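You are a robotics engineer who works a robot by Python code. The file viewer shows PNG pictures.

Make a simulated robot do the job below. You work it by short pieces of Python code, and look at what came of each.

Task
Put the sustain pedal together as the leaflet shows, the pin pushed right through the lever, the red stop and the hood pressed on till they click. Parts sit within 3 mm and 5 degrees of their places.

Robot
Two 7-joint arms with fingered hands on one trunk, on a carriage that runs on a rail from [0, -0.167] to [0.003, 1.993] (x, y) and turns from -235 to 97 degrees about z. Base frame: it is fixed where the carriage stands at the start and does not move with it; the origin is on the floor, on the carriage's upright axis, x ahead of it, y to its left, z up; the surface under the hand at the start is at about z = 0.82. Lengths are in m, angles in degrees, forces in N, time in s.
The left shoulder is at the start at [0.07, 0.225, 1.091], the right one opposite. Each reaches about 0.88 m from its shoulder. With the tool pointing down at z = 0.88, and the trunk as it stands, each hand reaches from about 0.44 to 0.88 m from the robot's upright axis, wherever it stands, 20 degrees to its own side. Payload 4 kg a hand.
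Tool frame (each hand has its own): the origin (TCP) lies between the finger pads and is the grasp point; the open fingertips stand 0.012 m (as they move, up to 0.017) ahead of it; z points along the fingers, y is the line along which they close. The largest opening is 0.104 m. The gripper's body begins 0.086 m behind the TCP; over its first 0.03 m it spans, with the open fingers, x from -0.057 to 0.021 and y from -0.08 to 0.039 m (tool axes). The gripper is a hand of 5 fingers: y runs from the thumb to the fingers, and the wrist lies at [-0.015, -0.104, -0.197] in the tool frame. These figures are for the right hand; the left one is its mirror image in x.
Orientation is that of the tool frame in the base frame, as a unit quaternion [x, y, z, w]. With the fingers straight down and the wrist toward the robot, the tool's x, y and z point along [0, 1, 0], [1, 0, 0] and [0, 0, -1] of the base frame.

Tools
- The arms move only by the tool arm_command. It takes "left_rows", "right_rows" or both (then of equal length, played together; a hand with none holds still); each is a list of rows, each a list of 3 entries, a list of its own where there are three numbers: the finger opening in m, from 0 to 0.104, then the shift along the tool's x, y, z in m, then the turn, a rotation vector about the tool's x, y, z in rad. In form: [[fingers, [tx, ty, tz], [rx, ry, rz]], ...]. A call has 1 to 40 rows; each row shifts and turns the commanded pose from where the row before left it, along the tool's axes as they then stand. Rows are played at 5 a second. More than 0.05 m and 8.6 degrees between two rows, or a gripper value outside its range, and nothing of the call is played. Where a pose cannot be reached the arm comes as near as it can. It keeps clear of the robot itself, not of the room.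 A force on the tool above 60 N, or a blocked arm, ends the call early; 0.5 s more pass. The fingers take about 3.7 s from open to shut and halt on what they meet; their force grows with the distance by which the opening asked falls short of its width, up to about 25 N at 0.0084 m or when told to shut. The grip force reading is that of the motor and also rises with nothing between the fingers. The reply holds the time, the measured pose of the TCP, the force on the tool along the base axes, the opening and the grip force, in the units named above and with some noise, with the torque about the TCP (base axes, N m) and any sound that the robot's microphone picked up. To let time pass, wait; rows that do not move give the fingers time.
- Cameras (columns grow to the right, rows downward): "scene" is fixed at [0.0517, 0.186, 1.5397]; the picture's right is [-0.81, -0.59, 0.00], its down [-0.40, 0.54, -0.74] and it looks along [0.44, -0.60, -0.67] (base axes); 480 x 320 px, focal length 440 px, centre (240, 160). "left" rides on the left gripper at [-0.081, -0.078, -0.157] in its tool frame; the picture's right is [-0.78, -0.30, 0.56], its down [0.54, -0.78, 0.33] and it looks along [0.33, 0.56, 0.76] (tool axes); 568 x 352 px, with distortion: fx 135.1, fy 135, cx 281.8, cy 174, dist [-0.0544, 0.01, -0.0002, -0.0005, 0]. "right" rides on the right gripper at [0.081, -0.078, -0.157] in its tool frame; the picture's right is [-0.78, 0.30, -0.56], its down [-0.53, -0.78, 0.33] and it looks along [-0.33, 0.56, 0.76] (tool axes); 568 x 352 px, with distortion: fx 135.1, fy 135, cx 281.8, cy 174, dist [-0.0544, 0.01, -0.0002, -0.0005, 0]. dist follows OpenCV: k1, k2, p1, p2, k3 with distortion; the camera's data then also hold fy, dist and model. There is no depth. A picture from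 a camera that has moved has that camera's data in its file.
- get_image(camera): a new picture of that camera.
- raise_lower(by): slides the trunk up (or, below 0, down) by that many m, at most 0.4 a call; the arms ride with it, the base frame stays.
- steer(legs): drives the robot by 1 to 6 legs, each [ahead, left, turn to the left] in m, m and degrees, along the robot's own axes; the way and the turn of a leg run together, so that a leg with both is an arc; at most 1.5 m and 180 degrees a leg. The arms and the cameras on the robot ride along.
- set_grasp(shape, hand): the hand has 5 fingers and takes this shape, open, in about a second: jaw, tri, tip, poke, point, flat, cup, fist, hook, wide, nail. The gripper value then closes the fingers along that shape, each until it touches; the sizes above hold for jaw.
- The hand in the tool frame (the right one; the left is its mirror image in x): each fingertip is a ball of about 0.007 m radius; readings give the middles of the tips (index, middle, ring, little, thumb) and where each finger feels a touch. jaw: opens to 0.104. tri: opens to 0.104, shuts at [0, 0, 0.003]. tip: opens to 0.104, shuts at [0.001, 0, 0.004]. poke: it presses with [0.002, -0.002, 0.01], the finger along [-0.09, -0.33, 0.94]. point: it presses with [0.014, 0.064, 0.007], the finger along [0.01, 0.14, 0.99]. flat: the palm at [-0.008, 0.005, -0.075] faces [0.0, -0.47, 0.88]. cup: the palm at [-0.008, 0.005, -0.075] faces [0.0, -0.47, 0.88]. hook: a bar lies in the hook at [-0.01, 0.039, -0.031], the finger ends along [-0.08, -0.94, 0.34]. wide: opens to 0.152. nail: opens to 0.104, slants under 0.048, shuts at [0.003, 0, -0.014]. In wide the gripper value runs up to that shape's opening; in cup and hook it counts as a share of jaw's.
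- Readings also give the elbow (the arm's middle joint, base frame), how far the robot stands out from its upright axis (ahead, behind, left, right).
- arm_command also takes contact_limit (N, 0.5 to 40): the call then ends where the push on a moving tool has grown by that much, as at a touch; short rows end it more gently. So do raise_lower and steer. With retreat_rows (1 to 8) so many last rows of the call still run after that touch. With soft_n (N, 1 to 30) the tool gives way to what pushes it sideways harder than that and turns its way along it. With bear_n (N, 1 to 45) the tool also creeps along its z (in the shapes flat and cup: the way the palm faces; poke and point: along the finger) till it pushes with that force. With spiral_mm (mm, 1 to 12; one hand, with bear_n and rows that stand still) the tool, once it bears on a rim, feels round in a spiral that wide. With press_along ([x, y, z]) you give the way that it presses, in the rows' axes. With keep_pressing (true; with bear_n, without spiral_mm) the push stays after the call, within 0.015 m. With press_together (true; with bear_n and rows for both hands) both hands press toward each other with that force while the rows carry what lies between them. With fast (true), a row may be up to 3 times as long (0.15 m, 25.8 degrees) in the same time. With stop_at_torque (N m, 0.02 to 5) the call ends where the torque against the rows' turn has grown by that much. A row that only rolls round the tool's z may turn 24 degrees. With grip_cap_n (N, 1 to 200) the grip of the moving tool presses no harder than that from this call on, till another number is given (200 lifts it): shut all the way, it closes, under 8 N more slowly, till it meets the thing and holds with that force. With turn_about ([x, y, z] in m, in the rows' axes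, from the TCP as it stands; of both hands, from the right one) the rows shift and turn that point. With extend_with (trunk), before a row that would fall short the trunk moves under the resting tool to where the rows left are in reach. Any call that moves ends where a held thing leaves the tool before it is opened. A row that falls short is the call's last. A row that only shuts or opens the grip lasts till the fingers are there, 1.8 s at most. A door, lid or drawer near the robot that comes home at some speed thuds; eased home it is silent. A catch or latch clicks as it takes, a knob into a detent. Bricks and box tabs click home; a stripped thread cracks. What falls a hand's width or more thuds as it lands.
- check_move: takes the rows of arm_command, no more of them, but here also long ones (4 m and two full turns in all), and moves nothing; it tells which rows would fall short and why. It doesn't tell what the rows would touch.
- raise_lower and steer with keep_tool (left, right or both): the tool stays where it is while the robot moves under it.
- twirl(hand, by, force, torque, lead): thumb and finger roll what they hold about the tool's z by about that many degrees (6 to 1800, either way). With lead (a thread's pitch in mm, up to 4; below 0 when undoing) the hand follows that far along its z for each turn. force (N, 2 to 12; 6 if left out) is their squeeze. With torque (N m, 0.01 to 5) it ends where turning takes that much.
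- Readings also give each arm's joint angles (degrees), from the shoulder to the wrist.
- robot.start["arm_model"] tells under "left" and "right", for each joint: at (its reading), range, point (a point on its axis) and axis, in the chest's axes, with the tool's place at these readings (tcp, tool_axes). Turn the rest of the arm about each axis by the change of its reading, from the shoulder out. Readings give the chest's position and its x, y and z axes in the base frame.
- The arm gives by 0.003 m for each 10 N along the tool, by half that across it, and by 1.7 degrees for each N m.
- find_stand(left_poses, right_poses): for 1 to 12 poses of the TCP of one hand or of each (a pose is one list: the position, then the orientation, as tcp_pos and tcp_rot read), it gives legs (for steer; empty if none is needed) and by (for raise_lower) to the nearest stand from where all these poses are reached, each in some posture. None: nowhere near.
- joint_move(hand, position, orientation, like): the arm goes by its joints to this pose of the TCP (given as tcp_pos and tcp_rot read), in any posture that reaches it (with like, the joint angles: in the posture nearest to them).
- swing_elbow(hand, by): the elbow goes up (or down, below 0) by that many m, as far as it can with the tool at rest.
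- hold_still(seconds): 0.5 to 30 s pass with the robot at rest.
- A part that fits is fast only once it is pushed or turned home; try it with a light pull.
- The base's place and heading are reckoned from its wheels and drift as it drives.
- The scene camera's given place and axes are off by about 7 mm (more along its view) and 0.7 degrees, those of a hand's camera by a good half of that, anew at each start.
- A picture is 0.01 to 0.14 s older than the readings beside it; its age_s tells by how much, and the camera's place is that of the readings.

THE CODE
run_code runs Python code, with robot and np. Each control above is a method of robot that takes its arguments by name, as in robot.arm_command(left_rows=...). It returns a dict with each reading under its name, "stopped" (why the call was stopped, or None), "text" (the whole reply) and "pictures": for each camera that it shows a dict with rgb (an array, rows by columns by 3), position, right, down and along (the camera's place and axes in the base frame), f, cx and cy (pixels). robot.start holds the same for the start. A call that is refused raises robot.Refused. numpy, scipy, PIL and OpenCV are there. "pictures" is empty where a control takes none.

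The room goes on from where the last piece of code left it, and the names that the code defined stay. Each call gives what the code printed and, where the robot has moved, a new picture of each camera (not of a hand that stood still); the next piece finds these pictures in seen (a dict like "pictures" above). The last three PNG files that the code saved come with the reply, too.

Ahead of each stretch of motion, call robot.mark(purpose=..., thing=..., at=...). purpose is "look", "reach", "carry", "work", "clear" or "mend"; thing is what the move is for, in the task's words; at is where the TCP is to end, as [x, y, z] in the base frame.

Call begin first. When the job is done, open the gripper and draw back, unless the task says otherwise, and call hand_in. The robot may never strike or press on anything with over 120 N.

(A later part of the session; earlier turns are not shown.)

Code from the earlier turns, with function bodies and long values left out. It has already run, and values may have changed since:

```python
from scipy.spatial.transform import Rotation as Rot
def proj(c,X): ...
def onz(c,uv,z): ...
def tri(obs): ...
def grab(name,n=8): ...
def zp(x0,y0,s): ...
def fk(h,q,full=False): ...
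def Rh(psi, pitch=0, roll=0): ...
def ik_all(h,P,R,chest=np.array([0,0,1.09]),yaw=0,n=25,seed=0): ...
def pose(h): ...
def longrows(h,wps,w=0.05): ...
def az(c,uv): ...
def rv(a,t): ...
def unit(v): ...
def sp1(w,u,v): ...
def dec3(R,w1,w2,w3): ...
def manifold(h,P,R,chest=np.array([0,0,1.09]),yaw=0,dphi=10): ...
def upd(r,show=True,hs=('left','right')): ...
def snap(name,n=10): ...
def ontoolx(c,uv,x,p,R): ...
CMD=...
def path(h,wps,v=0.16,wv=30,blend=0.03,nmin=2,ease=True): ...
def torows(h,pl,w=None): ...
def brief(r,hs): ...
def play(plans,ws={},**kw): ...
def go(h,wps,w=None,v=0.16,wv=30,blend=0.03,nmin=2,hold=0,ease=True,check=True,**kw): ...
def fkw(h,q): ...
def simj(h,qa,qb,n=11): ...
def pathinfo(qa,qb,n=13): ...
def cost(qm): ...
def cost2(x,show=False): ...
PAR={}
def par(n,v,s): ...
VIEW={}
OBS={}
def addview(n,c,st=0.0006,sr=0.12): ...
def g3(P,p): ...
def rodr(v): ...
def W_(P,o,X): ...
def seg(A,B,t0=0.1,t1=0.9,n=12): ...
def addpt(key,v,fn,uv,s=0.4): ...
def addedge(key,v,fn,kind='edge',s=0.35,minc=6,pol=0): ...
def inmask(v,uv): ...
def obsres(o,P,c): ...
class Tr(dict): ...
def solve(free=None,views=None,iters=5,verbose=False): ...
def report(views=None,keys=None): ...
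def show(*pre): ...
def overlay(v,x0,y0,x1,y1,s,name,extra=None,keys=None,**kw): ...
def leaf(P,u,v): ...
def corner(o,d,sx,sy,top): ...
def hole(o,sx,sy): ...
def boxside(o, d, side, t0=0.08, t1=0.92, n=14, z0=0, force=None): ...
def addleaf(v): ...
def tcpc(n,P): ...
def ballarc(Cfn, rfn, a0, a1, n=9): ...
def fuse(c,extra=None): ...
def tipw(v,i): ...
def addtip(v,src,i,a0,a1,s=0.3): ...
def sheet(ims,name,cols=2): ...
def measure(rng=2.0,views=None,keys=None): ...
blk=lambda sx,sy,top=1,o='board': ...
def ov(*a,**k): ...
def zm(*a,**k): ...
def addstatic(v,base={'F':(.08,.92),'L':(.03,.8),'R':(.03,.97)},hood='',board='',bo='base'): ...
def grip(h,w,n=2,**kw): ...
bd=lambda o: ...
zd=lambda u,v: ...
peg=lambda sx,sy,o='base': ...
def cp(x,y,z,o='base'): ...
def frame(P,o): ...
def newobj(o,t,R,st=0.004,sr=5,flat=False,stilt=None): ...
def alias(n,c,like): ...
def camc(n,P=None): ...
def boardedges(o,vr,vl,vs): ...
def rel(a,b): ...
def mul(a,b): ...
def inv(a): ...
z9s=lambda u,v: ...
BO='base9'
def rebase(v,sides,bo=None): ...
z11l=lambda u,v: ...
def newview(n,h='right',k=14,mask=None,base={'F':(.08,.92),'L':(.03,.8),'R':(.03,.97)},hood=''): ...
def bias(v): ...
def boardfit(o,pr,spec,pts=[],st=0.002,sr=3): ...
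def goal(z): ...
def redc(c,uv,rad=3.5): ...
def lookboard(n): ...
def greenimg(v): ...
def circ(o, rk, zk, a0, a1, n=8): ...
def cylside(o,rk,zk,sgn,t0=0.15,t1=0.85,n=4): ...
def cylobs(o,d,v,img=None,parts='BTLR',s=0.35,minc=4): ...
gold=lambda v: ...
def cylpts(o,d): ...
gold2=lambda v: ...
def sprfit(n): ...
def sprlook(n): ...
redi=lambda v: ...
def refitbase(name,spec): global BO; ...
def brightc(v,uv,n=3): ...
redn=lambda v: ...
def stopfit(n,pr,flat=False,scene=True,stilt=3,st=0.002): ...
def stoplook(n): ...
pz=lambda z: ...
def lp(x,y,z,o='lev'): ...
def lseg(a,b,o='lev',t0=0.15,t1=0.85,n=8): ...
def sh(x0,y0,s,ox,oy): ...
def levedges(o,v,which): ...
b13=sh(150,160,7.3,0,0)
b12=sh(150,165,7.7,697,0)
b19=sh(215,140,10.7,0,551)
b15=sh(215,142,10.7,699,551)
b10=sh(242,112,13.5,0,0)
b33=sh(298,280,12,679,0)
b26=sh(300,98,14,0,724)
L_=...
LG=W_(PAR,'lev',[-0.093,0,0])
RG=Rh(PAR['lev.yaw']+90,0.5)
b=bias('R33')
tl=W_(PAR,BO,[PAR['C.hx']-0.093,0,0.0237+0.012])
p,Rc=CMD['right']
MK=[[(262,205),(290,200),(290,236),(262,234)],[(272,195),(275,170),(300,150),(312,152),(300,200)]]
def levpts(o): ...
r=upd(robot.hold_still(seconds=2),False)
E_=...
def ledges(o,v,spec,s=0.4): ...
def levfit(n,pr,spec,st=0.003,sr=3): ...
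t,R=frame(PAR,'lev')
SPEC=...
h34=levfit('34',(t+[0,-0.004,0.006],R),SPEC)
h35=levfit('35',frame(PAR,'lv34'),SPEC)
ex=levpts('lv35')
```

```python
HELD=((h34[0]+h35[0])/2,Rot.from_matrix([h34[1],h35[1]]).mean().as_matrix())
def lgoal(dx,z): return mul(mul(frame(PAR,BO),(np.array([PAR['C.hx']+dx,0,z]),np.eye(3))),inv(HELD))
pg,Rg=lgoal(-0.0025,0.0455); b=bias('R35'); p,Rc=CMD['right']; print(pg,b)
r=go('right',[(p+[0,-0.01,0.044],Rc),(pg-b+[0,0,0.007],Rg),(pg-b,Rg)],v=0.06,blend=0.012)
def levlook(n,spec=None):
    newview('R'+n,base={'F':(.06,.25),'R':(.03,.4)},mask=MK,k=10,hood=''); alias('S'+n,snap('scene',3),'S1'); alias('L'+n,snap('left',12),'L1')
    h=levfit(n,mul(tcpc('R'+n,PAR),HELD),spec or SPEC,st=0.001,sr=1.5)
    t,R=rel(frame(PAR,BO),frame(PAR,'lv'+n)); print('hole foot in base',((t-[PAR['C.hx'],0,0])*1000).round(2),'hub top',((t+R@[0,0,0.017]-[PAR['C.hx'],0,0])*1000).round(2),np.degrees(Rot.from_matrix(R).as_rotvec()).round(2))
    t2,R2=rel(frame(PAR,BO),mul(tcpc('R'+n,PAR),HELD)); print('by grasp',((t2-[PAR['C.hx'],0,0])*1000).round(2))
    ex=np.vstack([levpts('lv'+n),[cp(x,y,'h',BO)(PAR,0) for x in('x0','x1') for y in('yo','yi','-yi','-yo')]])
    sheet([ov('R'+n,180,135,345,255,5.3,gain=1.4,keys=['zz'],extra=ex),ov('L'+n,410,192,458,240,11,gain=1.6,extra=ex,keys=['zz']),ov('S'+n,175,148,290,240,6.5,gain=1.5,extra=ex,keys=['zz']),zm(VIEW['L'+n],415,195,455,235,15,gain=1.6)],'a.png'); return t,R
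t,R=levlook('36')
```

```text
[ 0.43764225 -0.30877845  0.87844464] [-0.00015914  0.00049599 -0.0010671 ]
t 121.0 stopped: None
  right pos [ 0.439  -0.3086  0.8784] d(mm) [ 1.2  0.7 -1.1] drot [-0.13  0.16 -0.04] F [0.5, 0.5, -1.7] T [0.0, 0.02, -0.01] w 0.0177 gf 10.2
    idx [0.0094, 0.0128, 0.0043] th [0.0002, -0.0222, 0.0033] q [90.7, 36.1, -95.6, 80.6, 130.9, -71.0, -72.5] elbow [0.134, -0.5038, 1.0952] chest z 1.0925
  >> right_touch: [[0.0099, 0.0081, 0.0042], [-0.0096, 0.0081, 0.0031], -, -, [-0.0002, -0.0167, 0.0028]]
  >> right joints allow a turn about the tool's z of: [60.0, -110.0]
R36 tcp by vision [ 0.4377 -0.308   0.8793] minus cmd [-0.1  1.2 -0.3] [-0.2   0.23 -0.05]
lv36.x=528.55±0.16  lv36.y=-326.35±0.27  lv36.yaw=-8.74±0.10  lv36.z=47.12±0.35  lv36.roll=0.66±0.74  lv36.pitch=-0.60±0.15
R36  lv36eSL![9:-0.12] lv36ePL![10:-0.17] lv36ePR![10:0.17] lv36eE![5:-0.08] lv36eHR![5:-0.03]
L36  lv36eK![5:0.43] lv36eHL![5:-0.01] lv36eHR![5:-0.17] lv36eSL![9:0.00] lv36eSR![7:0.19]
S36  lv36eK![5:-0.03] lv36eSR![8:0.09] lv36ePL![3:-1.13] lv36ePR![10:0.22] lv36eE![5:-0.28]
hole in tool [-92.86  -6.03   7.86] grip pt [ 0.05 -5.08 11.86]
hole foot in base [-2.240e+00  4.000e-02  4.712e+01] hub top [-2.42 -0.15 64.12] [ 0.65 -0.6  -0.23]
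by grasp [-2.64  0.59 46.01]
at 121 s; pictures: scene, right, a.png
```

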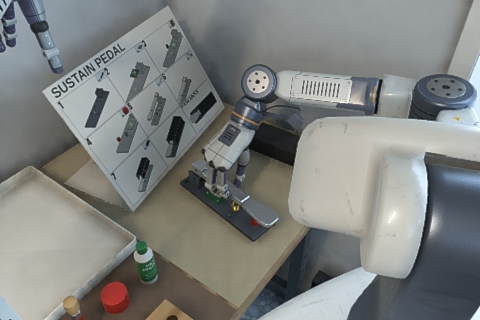

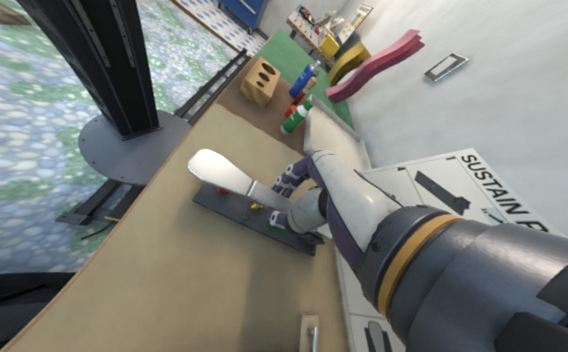

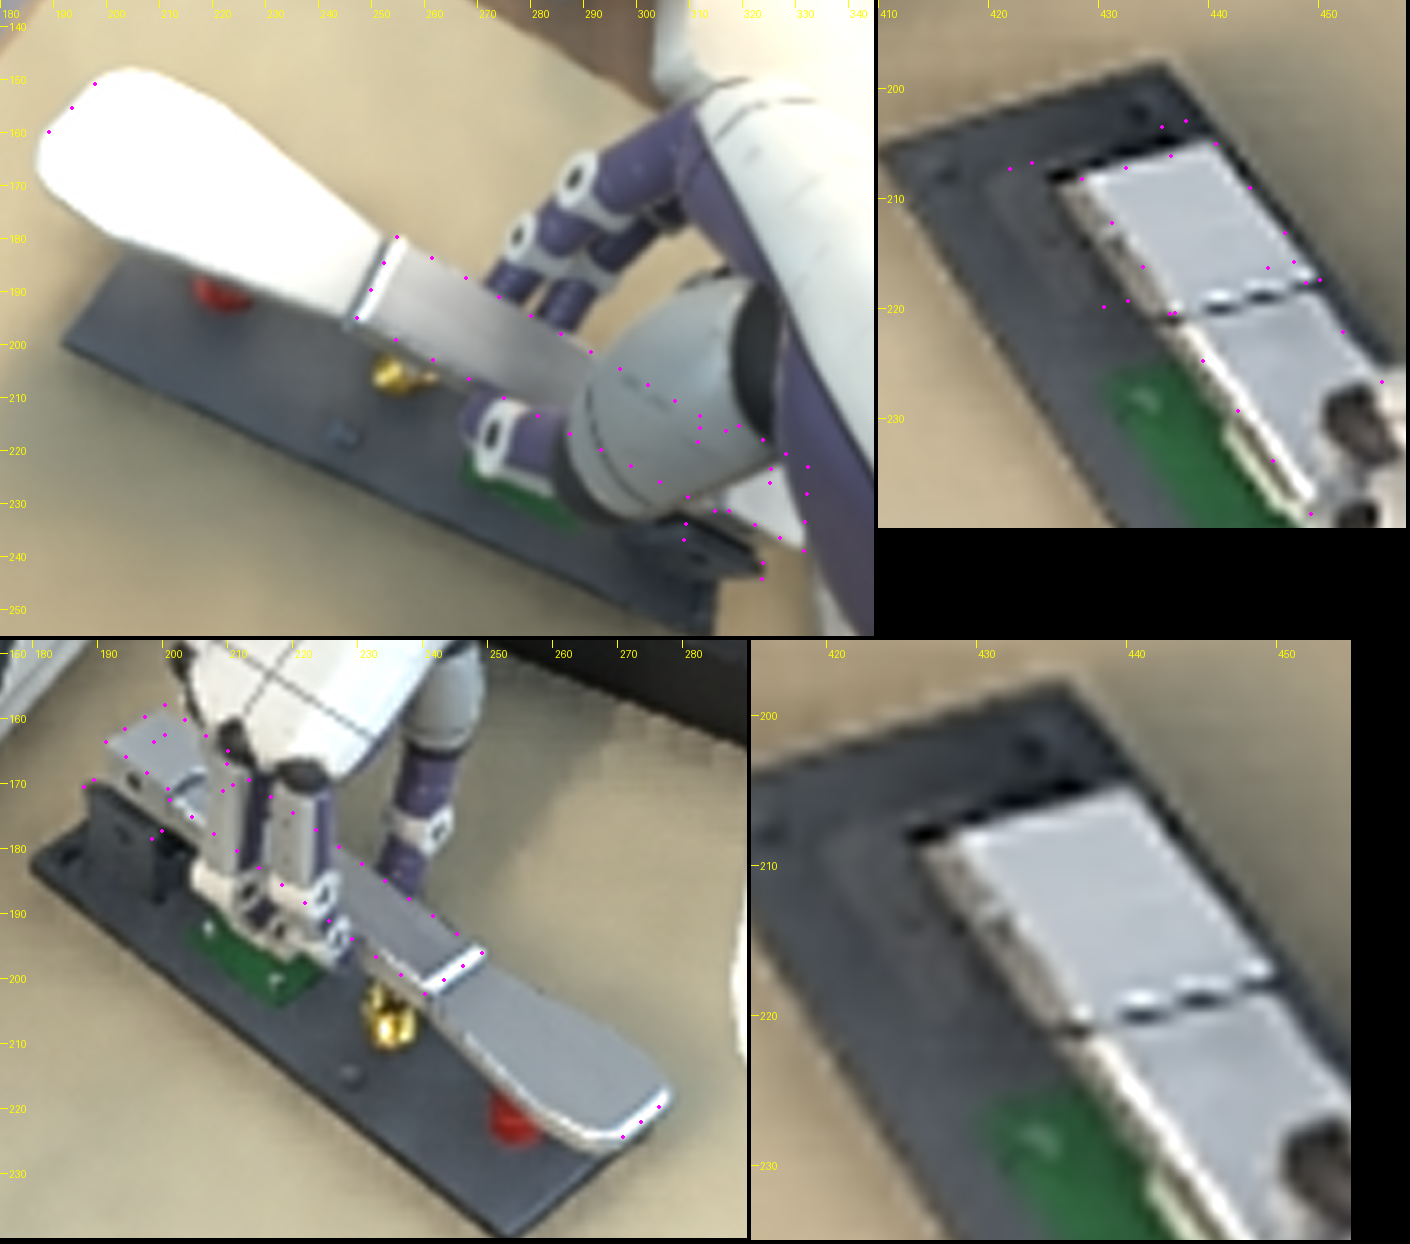

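```python
HELD=rel(tcpc('R36',PAR),frame(PAR,'lv36'))
p,Rc=CMD['right']
r=play({'right':[(p+[0,0,-z],Rc) for z in(0.001,0.003,0.0045,0.006,0.0075,0.009)]},contact_limit=2)
t,R=levlook('37')
```

```text
t 122.5 stopped: None
  right pos [ 0.4385 -0.3094  0.8702] d(mm) [ 0.7 -0.1 -0.3] drot [-0.14  0.05 -0.16] F [0.5, 0.8, -1.5] T [0.0, -0.01, 0.02] w 0.018 gf 10.2
    idx [0.0094, 0.0128, 0.0043] th [0.0002, -0.0222, 0.0033] q [90.4, 36.0, -96.4, 80.6, 131.0, -70.1, -73.2] elbow [0.1351, -0.5016, 1.0952] chest z 1.0927
  >> right_touch: [[0.009, 0.009, 0.0043], [-0.0096, 0.0089, 0.0027], -, -, [-0.0003, -0.0171, 0.0033]]
  >> right joints allow a turn about the tool's z of: [60.0, -110.0]
R37 tcp by vision [ 0.4368 -0.3079  0.8707] minus cmd [-1.   1.3  0.2] [-0.25  0.19 -0.05]
lv37.x=528.15±0.17  lv37.y=-326.03±0.27  lv37.yaw=-8.63±0.11  lv37.z=42.83±0.37  lv37.roll=1.79±0.72  lv37.pitch=-3.17±0.16
R37  lv37eSL![10:-0.25] lv37ePL![10:-0.08] lv37ePR![10:0.33] lv37eE![5:-0.21] lv37eHR![4:-0.14]
L37  lv37eK![5:0.49] lv37eHL![5:0.11] lv37eHR![5:0.07] lv37eSL![10:0.07] lv37eSR![9:0.08]
S37  lv37eK![5:0.29] lv37eSR![8:-0.11] lv37ePL![10:-0.26] lv37ePR![9:0.15] lv37eE![5:-0.29]
hole in tool [-93.16  -5.49   3.72] grip pt [-0.51 -4.9  11.8 ]
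hole foot in base [-2.68  0.3  42.83] hub top [-3.63 -0.23 59.79] [ 1.78 -3.18 -0.12]
by grasp [-3.110e+00  2.000e-02  3.866e+01]
at 123 s; pictures: scene, right, a.png
```

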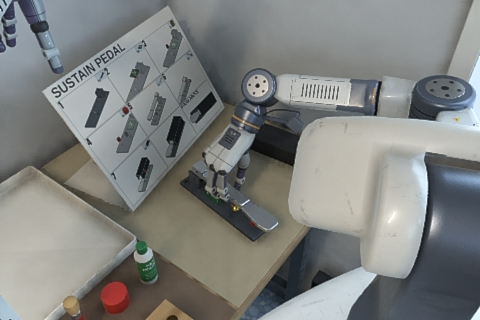

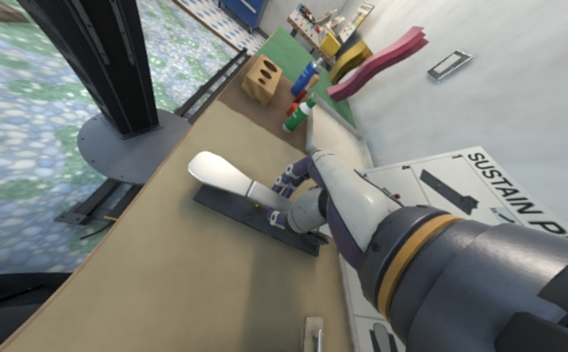

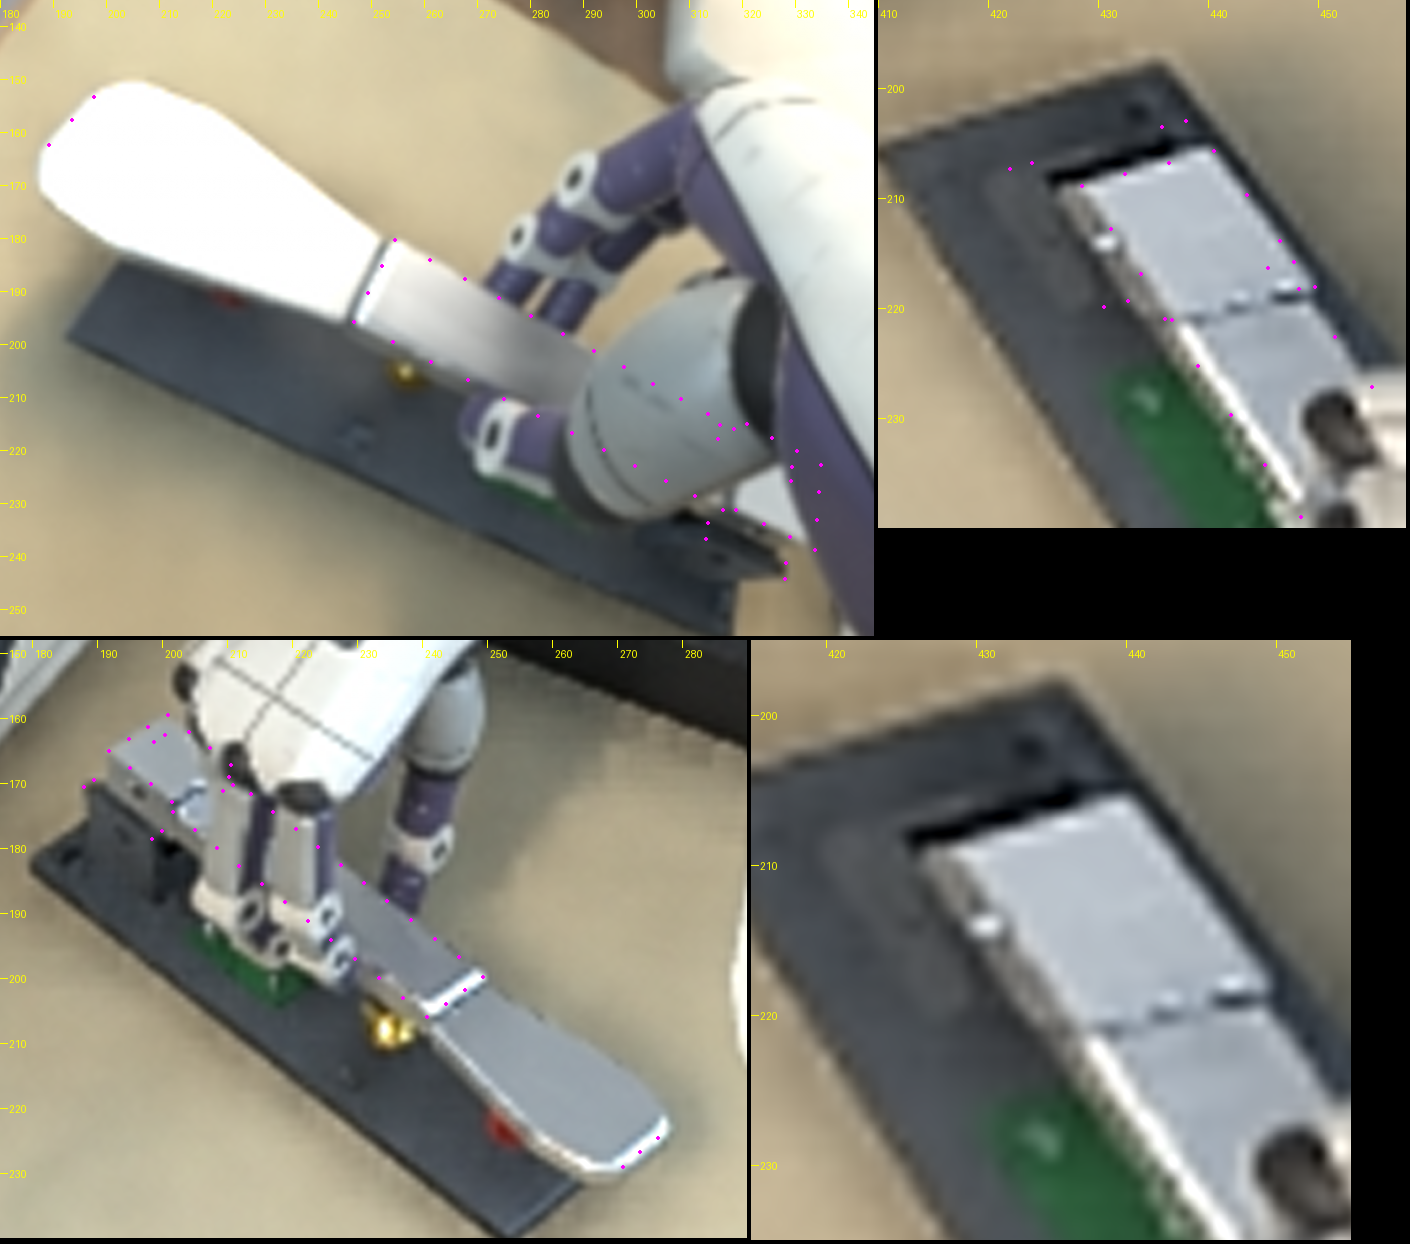

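```python
for v in('L33','L35','L36','L37'): rebase(v,{'K':(.08,.92),'L':(.5,.97)}|({'R':(.5,.75)} if v in('L33','L35') else {}))
for v in('S36','S37'): rebase(v,{'L':(.03,.97),'F':(.6,.92)})
for v in('R36','R37'): rebase(v,{'F':(.06,.45),'R':(.03,.97)})
vs=['L33','L35','L36','L37','S36','S37','R36','R37','R33','S33','R34','R35']
for g in(1.5,1.2): measure(g,views=vs); solve(free=[BO+'.','R33.','R34.','R35.','R36.','R37.','lv36.','lv37.'],iters=3)
show(BO); report(vs,['base'])
for n in('36','37'):
    t,R=rel(frame(PAR,BO),frame(PAR,'lv'+n)); print(n,'hole foot in base',((t-[PAR['C.hx'],0,0])*1000).round(2),np.degrees(Rot.from_matrix(R).as_rotvec()).round(2))
```

```text
base33.x=452.87±0.08  base33.y=-315.26±0.07  base33.yaw=-8.53±0.05
L33  baseK[10:-0.16] baseL[24:0.05] baseR[24:-0.22]
L35  baseK[10:-0.10] baseL[24:0.04] baseR[24:-0.23]
L36  baseK[10:-0.10] baseL[24:-0.05]
L37  baseK[10:-0.17] baseL[24:-0.04]
S36  baseL[24:-0.01] baseF[10:0.05]
S37  baseL[24:-0.01] baseF[10:0.06]
R36  baseF[9:-0.06] baseR[24:-0.05]
R37  baseF[9:-0.17] baseR[24:-0.05]
R33  baseF[10:0.23] baseL[20:0.02] baseR[1:0.27]
S33  baseF[10:0.01] baseL[24:-0.13] baseR[24:0.13]
R34  baseF[10:0.07] baseL[17:0.07]
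R35  baseF[10:0.06] baseL[17:0.06]
36 hole foot in base [-2.26  0.16 46.91] [ 0.56 -0.66 -0.18]
37 hole foot in base [-2.7   0.45 42.66] [ 1.77 -3.23 -0.07]
at 123 s; pictures: none, as the robot has not moved
```

```python
Rb=frame(PAR,BO)[1]; p,Rc=CMD['right']; HELD=rel(tcpc('R37',PAR),frame(PAR,'lv37'))
p1=p+Rb@[0,-0.0006,0]; Rp=lambda a:rv(Rb[:,1],np.radians(a))@Rc
r=play({'right':[(p1+[0,0,0.0003],Rc),(p1,Rp(0.3)),(p1,Rp(1.0)),(p1+[0,0,-0.0008],Rp(1.6))]},contact_limit=2.2)
t,R=levlook('38')
```

```text
t 123.8 stopped: None
  right pos [ 0.4388 -0.3101  0.8692] d(mm) [ 1.1 -0.2 -0.5] drot [ 0.07 -0.07  0.01] F [0.6, 1.0, -2.4] T [-0.03, -0.01, 0.0] w 0.0175 gf 10.1
    idx [0.0094, 0.0128, 0.0043] th [0.0002, -0.0222, 0.0033] q [90.1, 35.2, -96.3, 78.8, 131.8, -71.7, -73.3] elbow [0.1361, -0.4996, 1.0926] chest z 1.0927
  >> right_touch: [[0.0083, 0.0089, 0.0044], [-0.0089, 0.0095, 0.0033], -, -, [0.0004, -0.0172, 0.0024]]
  >> right joints allow a turn about the tool's z of: [240.0, -110.0]
R38 tcp by vision [ 0.4378 -0.309   0.8696] minus cmd [ 0.1  0.8 -0.1] [ 0.02  0.03 -0.01]
lv38.x=528.48±0.16  lv38.y=-326.64±0.26  lv38.yaw=-8.47±0.09  lv38.z=36.77±0.35  lv38.roll=2.42±0.73  lv38.pitch=0.23±0.15
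R38  lv38eSL![10:-0.32] lv38ePL![10:-0.01] lv38ePR![10:0.26] lv38eE![5:-0.07] lv38eHR![5:0.18]
L38  lv38eK![5:0.37] lv38eHL![5:0.01] lv38eHR![5:-0.08] lv38eSL![9:-0.10] lv38eSR![7:-0.08]
S38  lv38eK![5:-0.25] lv38eSR![8:0.35] lv38ePL![7:-0.34] lv38ePR![4:0.39] lv38eE![5:-0.16]
hole in tool [-92.77  -5.38   6.23] grip pt [ 0.1  -4.87 11.19]
hole foot in base [-2.52 -0.04 36.77] hub top [-2.45 -0.76 53.76] [2.42 0.24 0.06]
by grasp [-1.95 -0.38 39.43]
at 124 s; pictures: scene, a.png
```

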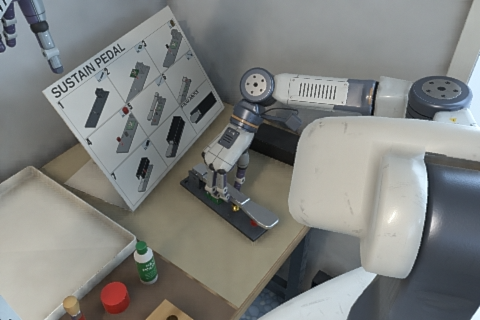

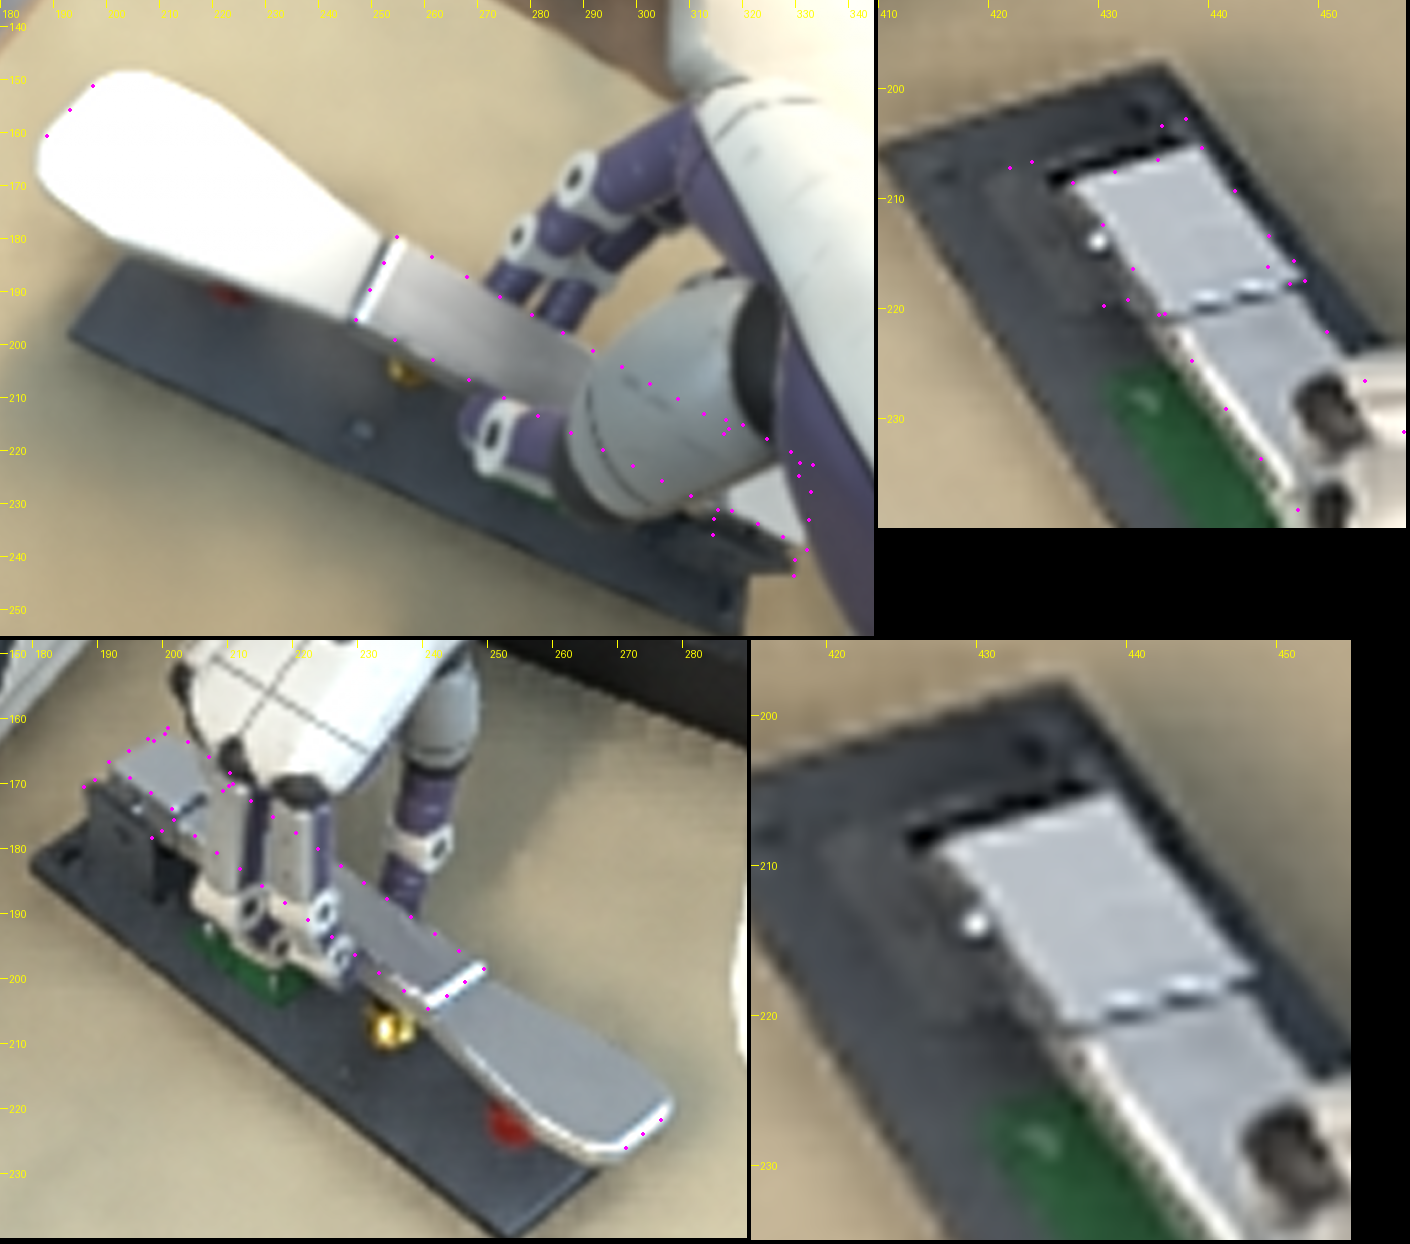

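```python
HELD=rel(tcpc('R38',PAR),frame(PAR,'lv38')); p,Rc=CMD['right']; b=bias('R38')
piv=W_(PAR,'lv38',[0,0,0.004])-b
def about(p,Rc,piv,D,d): return piv+D@(p-piv)+d,D@Rc
pl=[about(p,Rc,piv,rv(Rb[:,0],np.radians(-1.6*min(1,2*s)))@rv(Rb[:,1],np.radians(0.3*s)),Rb@[0.0016*s,0,-0.012*s]) for s in(0.1,0.25,0.42,0.6,0.78,0.92,1)]
r=play({'right':pl},contact_limit=2.5)
t,R=levlook('39')
```

```text
t 125.5 stopped: None
  right pos [ 0.4406 -0.3099  0.858 ] d(mm) [ 1.2 -0.  -0.1] drot [ 0.03 -0.15 -0.05] F [-0.1, 0.2, -1.6] T [-0.02, -0.04, 0.04] w 0.0175 gf 9.6
    idx [0.0094, 0.0128, 0.0043] th [0.0002, -0.0222, 0.0033] q [89.4, 34.3, -97.0, 78.4, 130.0, -71.2, -72.7] elbow [0.1375, -0.4958, 1.0855] chest z 1.0927
  >> right_touch: [[0.0092, 0.0089, 0.004], [-0.0088, 0.0093, 0.0031], -, -, [-0.0002, -0.0168, 0.0035]]
  >> right joints allow a turn about the tool's z of: [60.0, -110.0]
R39 tcp by vision [ 0.439  -0.3094  0.8578] minus cmd [-0.4  0.4 -0.3] [ 0.02  0.13 -0.04]
lv39.x=529.90±0.17  lv39.y=-326.42±0.27  lv39.yaw=-8.10±0.09  lv39.z=24.69±0.37  lv39.roll=1.81±0.73  lv39.pitch=0.21±0.16
R39  lv39eSL![10:-0.36] lv39ePL![10:0.08] lv39ePR![10:0.34] lv39eE![5:-0.11] lv39eHR![5:-0.16]
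L39  lv39eK![5:0.06] lv39eHL![5:0.14] lv39eHR![5:0.06] lv39eSL![10:-0.10] lv39eSR![8:0.22]
S39  lv39eK![5:-0.20] lv39eSR![9:-0.17] lv39ePL![8:-0.14] lv39ePR![9:-0.10] lv39eE![5:1.02]
hole in tool [-92.99  -4.31   6.07] grip pt [-0.16 -4.51 11.68]
hole foot in base [-1.15  0.39 24.69] hub top [-1.08 -0.15 41.68] [1.81 0.22 0.43]
by grasp [-1.38 -0.67 24.5 ]
at 126 s; pictures: scene, right, a.png
```

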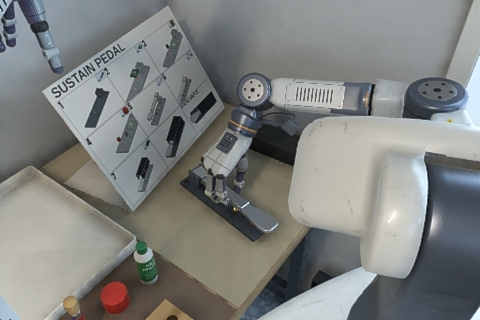

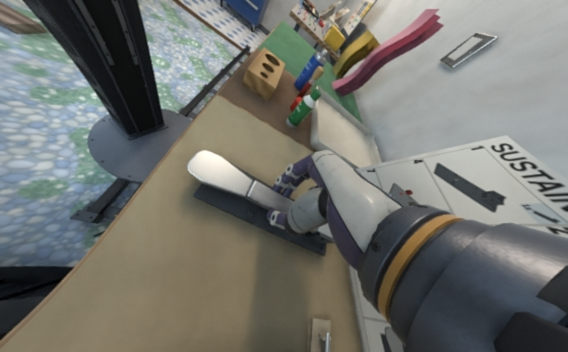

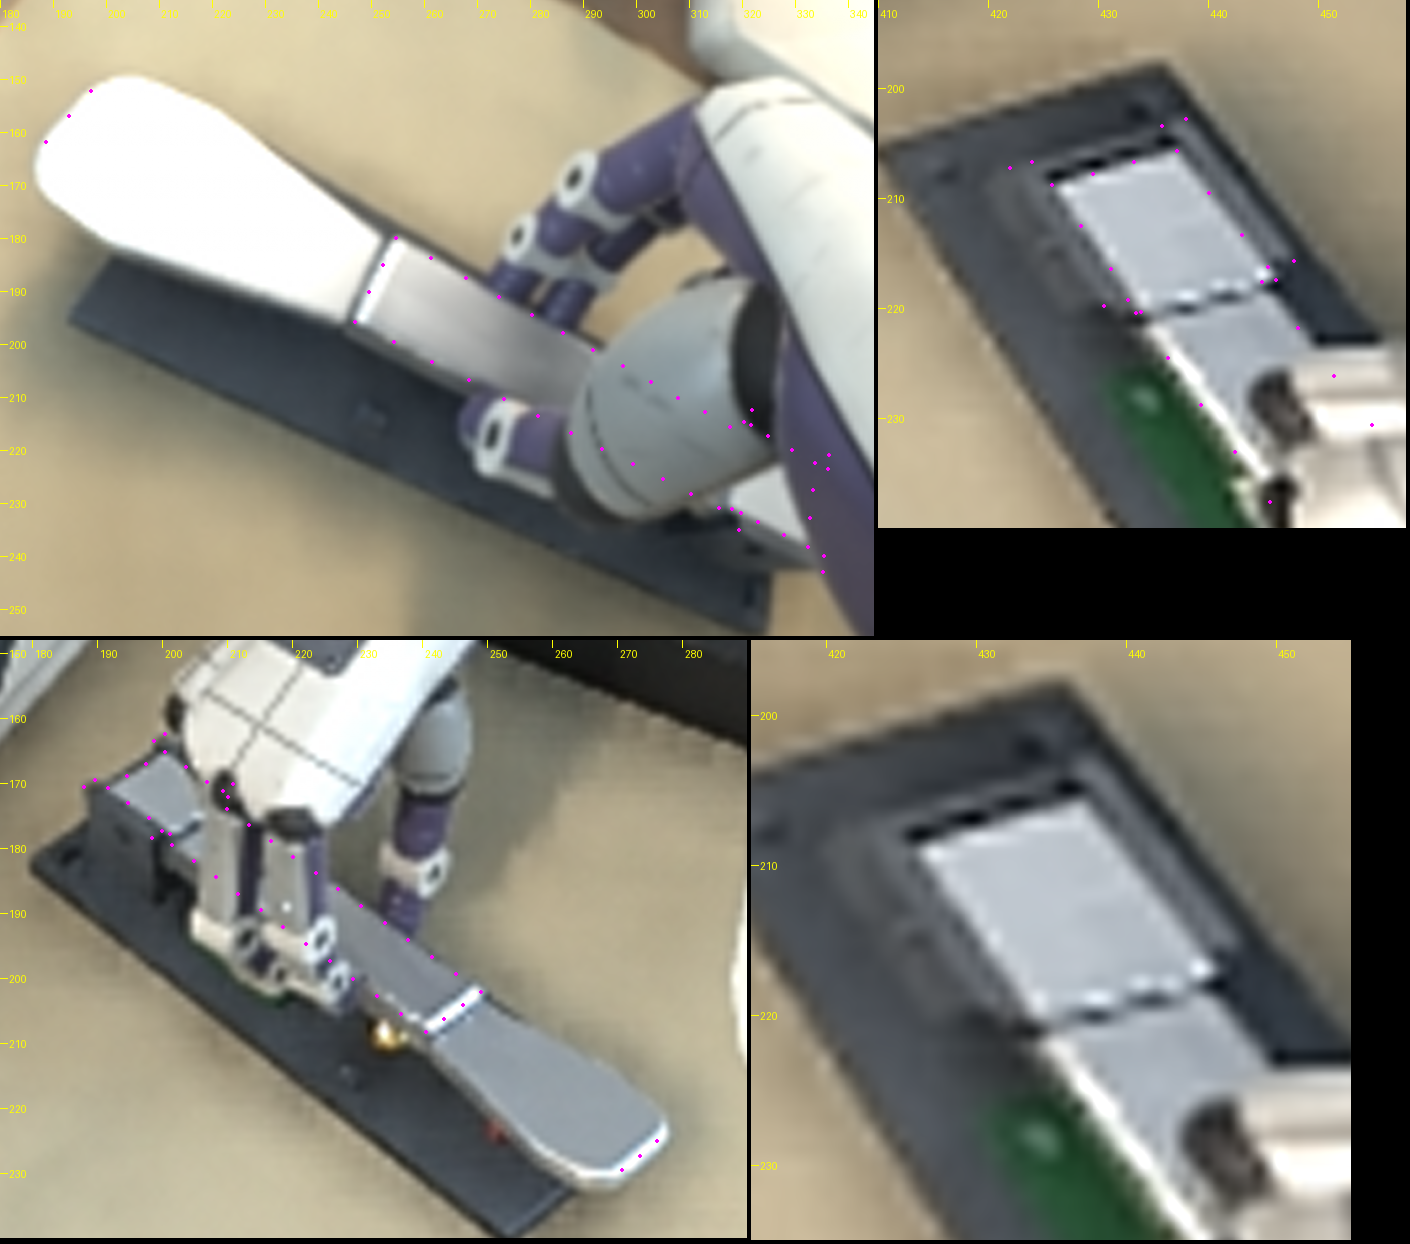

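```python
HELD=rel(tcpc('R39',PAR),frame(PAR,'lv39')); p,Rc=CMD['right']
r=play({'right':[(p+Rb@[0.0008,0.0,-0.0003],Rc),(p+Rb@[0.0012,0.0,-0.001],Rc),(p+Rb@[0.0012,0.0,-0.0016],Rc)]},contact_limit=2.5)
p,Rc=CMD['right']
r=play({'right':[(p+Rb@[0,-0.001,0],Rc),(p+Rb@[0,-0.0018,0],Rc),(p+Rb@[0,-0.0018,0],Rc),(p+Rb@[0,-0.0018,0],Rc)]},grip_cap_n=4)
t,R=levlook('40')
```

```text
t 126.3 stopped: None
  right pos [ 0.4412 -0.3099  0.8558] d(mm) [ 0.6  0.2 -0.7] drot [ 0.03 -0.15 -0.16] F [0.1, 0.8, 1.0] T [-0.01, -0.01, -0.01] w 0.0178 gf 9.8
    idx [0.0094, 0.0128, 0.0043] th [0.0002, -0.0222, 0.0033] q [89.3, 34.1, -96.9, 78.0, 130.0, -71.2, -72.9] elbow [0.1469, -0.5002, 1.0893] chest z 1.0927
  >> right_touch: [[0.0084, 0.009, 0.0043], [-0.0084, 0.0085, 0.0035], -, -, [-0.0001, -0.0171, 0.0034]]
  >> right joints allow a turn about the tool's z of: [60.0, -110.0]
t 127.6 stopped: None
  right pos [ 0.4415 -0.3104  0.8565] d(mm) [1.2 1.4 0. ] drot [ 0.03 -0.15 -0.05] F [0.5, 0.6, 3.2] T [-0.03, -0.04, -0.01] w 0.019 gf 3.6
    idx [0.0087, 0.0135, 0.0043] th [0.0006, -0.0228, 0.0028] q [89.3, 34.3, -96.9, 78.2, 129.9, -71.2, -72.9] elbow [0.1412, -0.5009, 1.0879] chest z 1.0927
  >> left_mean force: [-0.12, -0.23, 0.03]
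  >> right_mean force: [0.81, -0.03, 2.36]
  >> right_touch: [[0.0097, 0.0096, 0.0041], [-0.009, 0.0092, 0.0046], -, -, [0.0002, -0.0169, 0.0035]]
  >> right joints allow a turn about the tool's z of: [60.0, -110.0]
R40 tcp by vision [ 0.4394 -0.3103  0.8563] minus cmd [-0.9  1.5 -0.2] [-0.04  0.07 -0.06]
lv40.x=531.04±0.17  lv40.y=-326.95±0.27  lv40.yaw=-7.80±0.09  lv40.z=24.28±0.38  lv40.roll=1.07±0.73  lv40.pitch=-0.23±0.16
R40  lv40eSL![10:-0.32] lv40ePL![10:0.12] lv40ePR![10:0.26] lv40eE![5:-0.03] lv40eHR![5:-0.26]
L40  lv40eK![5:0.03] lv40eHL![5:0.18] lv40eHR![5:0.05] lv40eSL![10:-0.02] lv40eSR![7:0.31]
S40  lv40eK![5:-0.16] lv40eSR![9:-0.15] lv40ePL![10:-0.19] lv40ePR![9:0.01] lv40eE![5:0.89]
hole in tool [-93.6   -3.75   5.06] grip pt [-0.81 -4.48 11.25]
hole foot in base [ 0.06  0.03 24.28] hub top [-1.000e-02 -2.800e-01  4.127e+01] [ 1.07 -0.22  0.73]
by grasp [-0.62 -0.49 23.29]
at 128 s; pictures: scene, a.png
```

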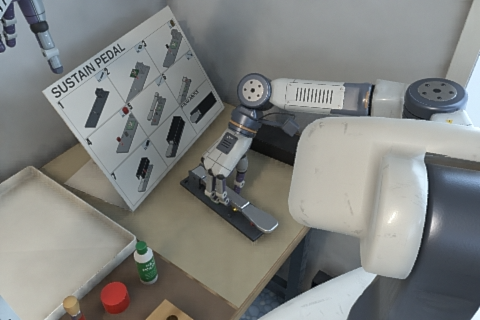

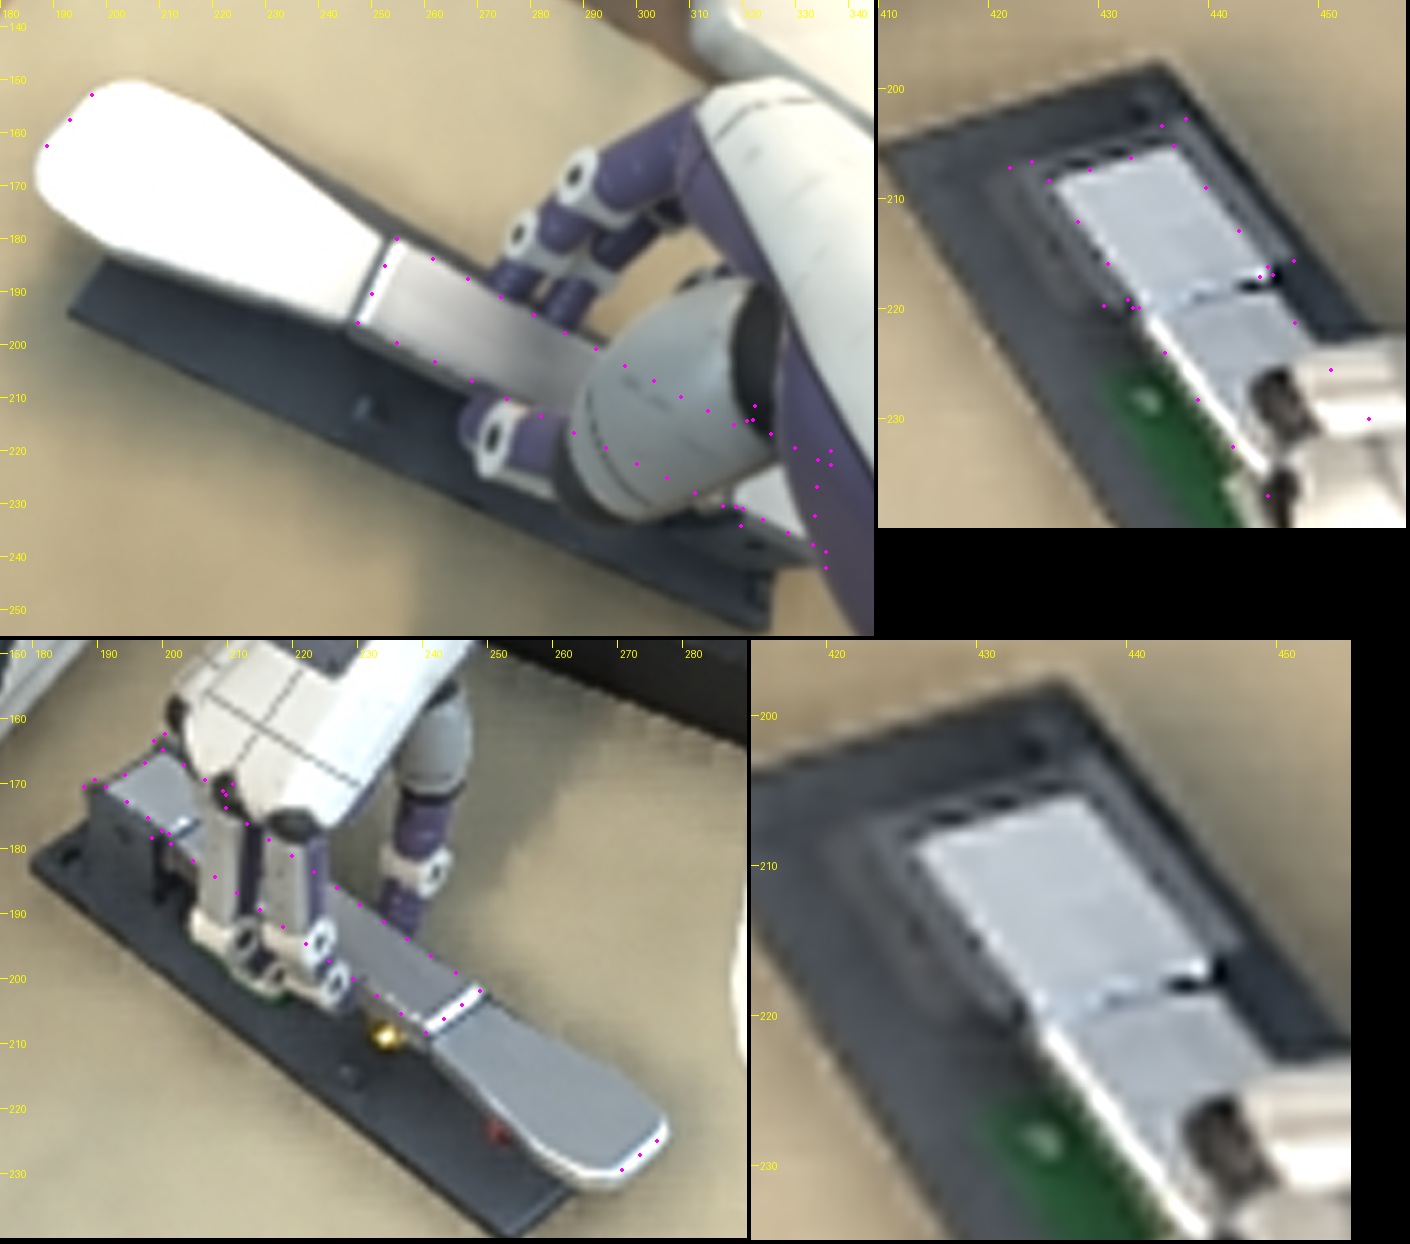

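```python
HELD=rel(tcpc('R40',PAR),frame(PAR,'lv40')); p,Rc=CMD['right']
r=play({'right':[(p+Rb@[0,0.0005,0.0003],Rc)]*3},{'right':[0,0.042]})
t,R=levlook('41')
print(proj(camc('L41'),[0.555,-0.48,0.84]))
ims=[]
for v,s in(('R11',16),('R13',15),('R15',16),('R19',16),('S1',16),('L1',10)):
    u=proj(camc(v),[0.556,-0.478,0.835]).round().astype(int); w=225//s; ims.append(zm(VIEW[v],u[0]-w,u[1]-w,u[0]+w+2,u[1]+w,s,gain=1.35,step=5)); print(v,u[0]-w,u[1]-w,s,ims[-1].size)
sheet(ims,'b.png',3)
```

```text
t 129.2 stopped: None
  right pos [ 0.4409 -0.3111  0.8566] d(mm) [ 0.5  0.2 -0.2] drot [ 0.03 -0.15 -0.05] F [0.0, 0.0, -0.5] T [-0.03, 0.0, -0.01] w 0.0406 gf 0.0
    idx [0.0087, 0.0278, 0.0043] th [-0.0001, -0.0292, 0.0025] q [89.2, 34.2, -96.8, 78.1, 129.9, -71.2, -72.9] elbow [0.1436, -0.5024, 1.0886] chest z 1.0927
  >> left_mean force: [-0.2, -0.35, 0.05]
  >> right_mean force: [0.1, -0.01, 0.13]
  >> right joints allow a turn about the tool's z of: [60.0, -110.0]
R41 tcp by vision [ 0.4396 -0.3098  0.8558] minus cmd [-0.7  1.6 -1. ] [ 0.    0.13 -0.04]
lv41.x=531.02±0.17  lv41.y=-326.69±0.27  lv41.yaw=-7.76±0.09  lv41.z=23.81±0.37  lv41.roll=-0.04±0.72  lv41.pitch=0.08±0.16
R41  lv41eSL![10:-0.16] lv41ePL![10:0.28] lv41ePR![10:-0.01] lv41eE![5:-0.09] lv41eHR![5:-0.18]
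L41  lv41eK![5:-0.02] lv41eHL![5:0.12] lv41eHR![5:0.03] lv41eSL![10:-0.01] lv41eSR![7:0.28]
S41  lv41eK![5:-0.16] lv41eSR![9:-0.12] lv41ePL![10:-0.08] lv41ePR![9:-0.32] lv41eE![5:0.75]
hole in tool [-93.36  -4.12   4.91] grip pt [-0.54 -4.88 10.72]
hole foot in base [ 0.    0.29 23.81] hub top [3.000e-02 3.000e-01 4.081e+01] [-0.04  0.08  0.77]
by grasp [ 0.23  0.66 23.66]
[490.93323196 177.7653778 ]
R11 245 125 16 (480, 448)
R13 264 109 15 (480, 450)
R15 243 83 16 (480, 448)
R19 246 80 16 (480, 448)
S1 218 127 16 (480, 448)
L1 466 156 10 (460, 440)
at 129 s; pictures: scene, right, a.png, b.png
```

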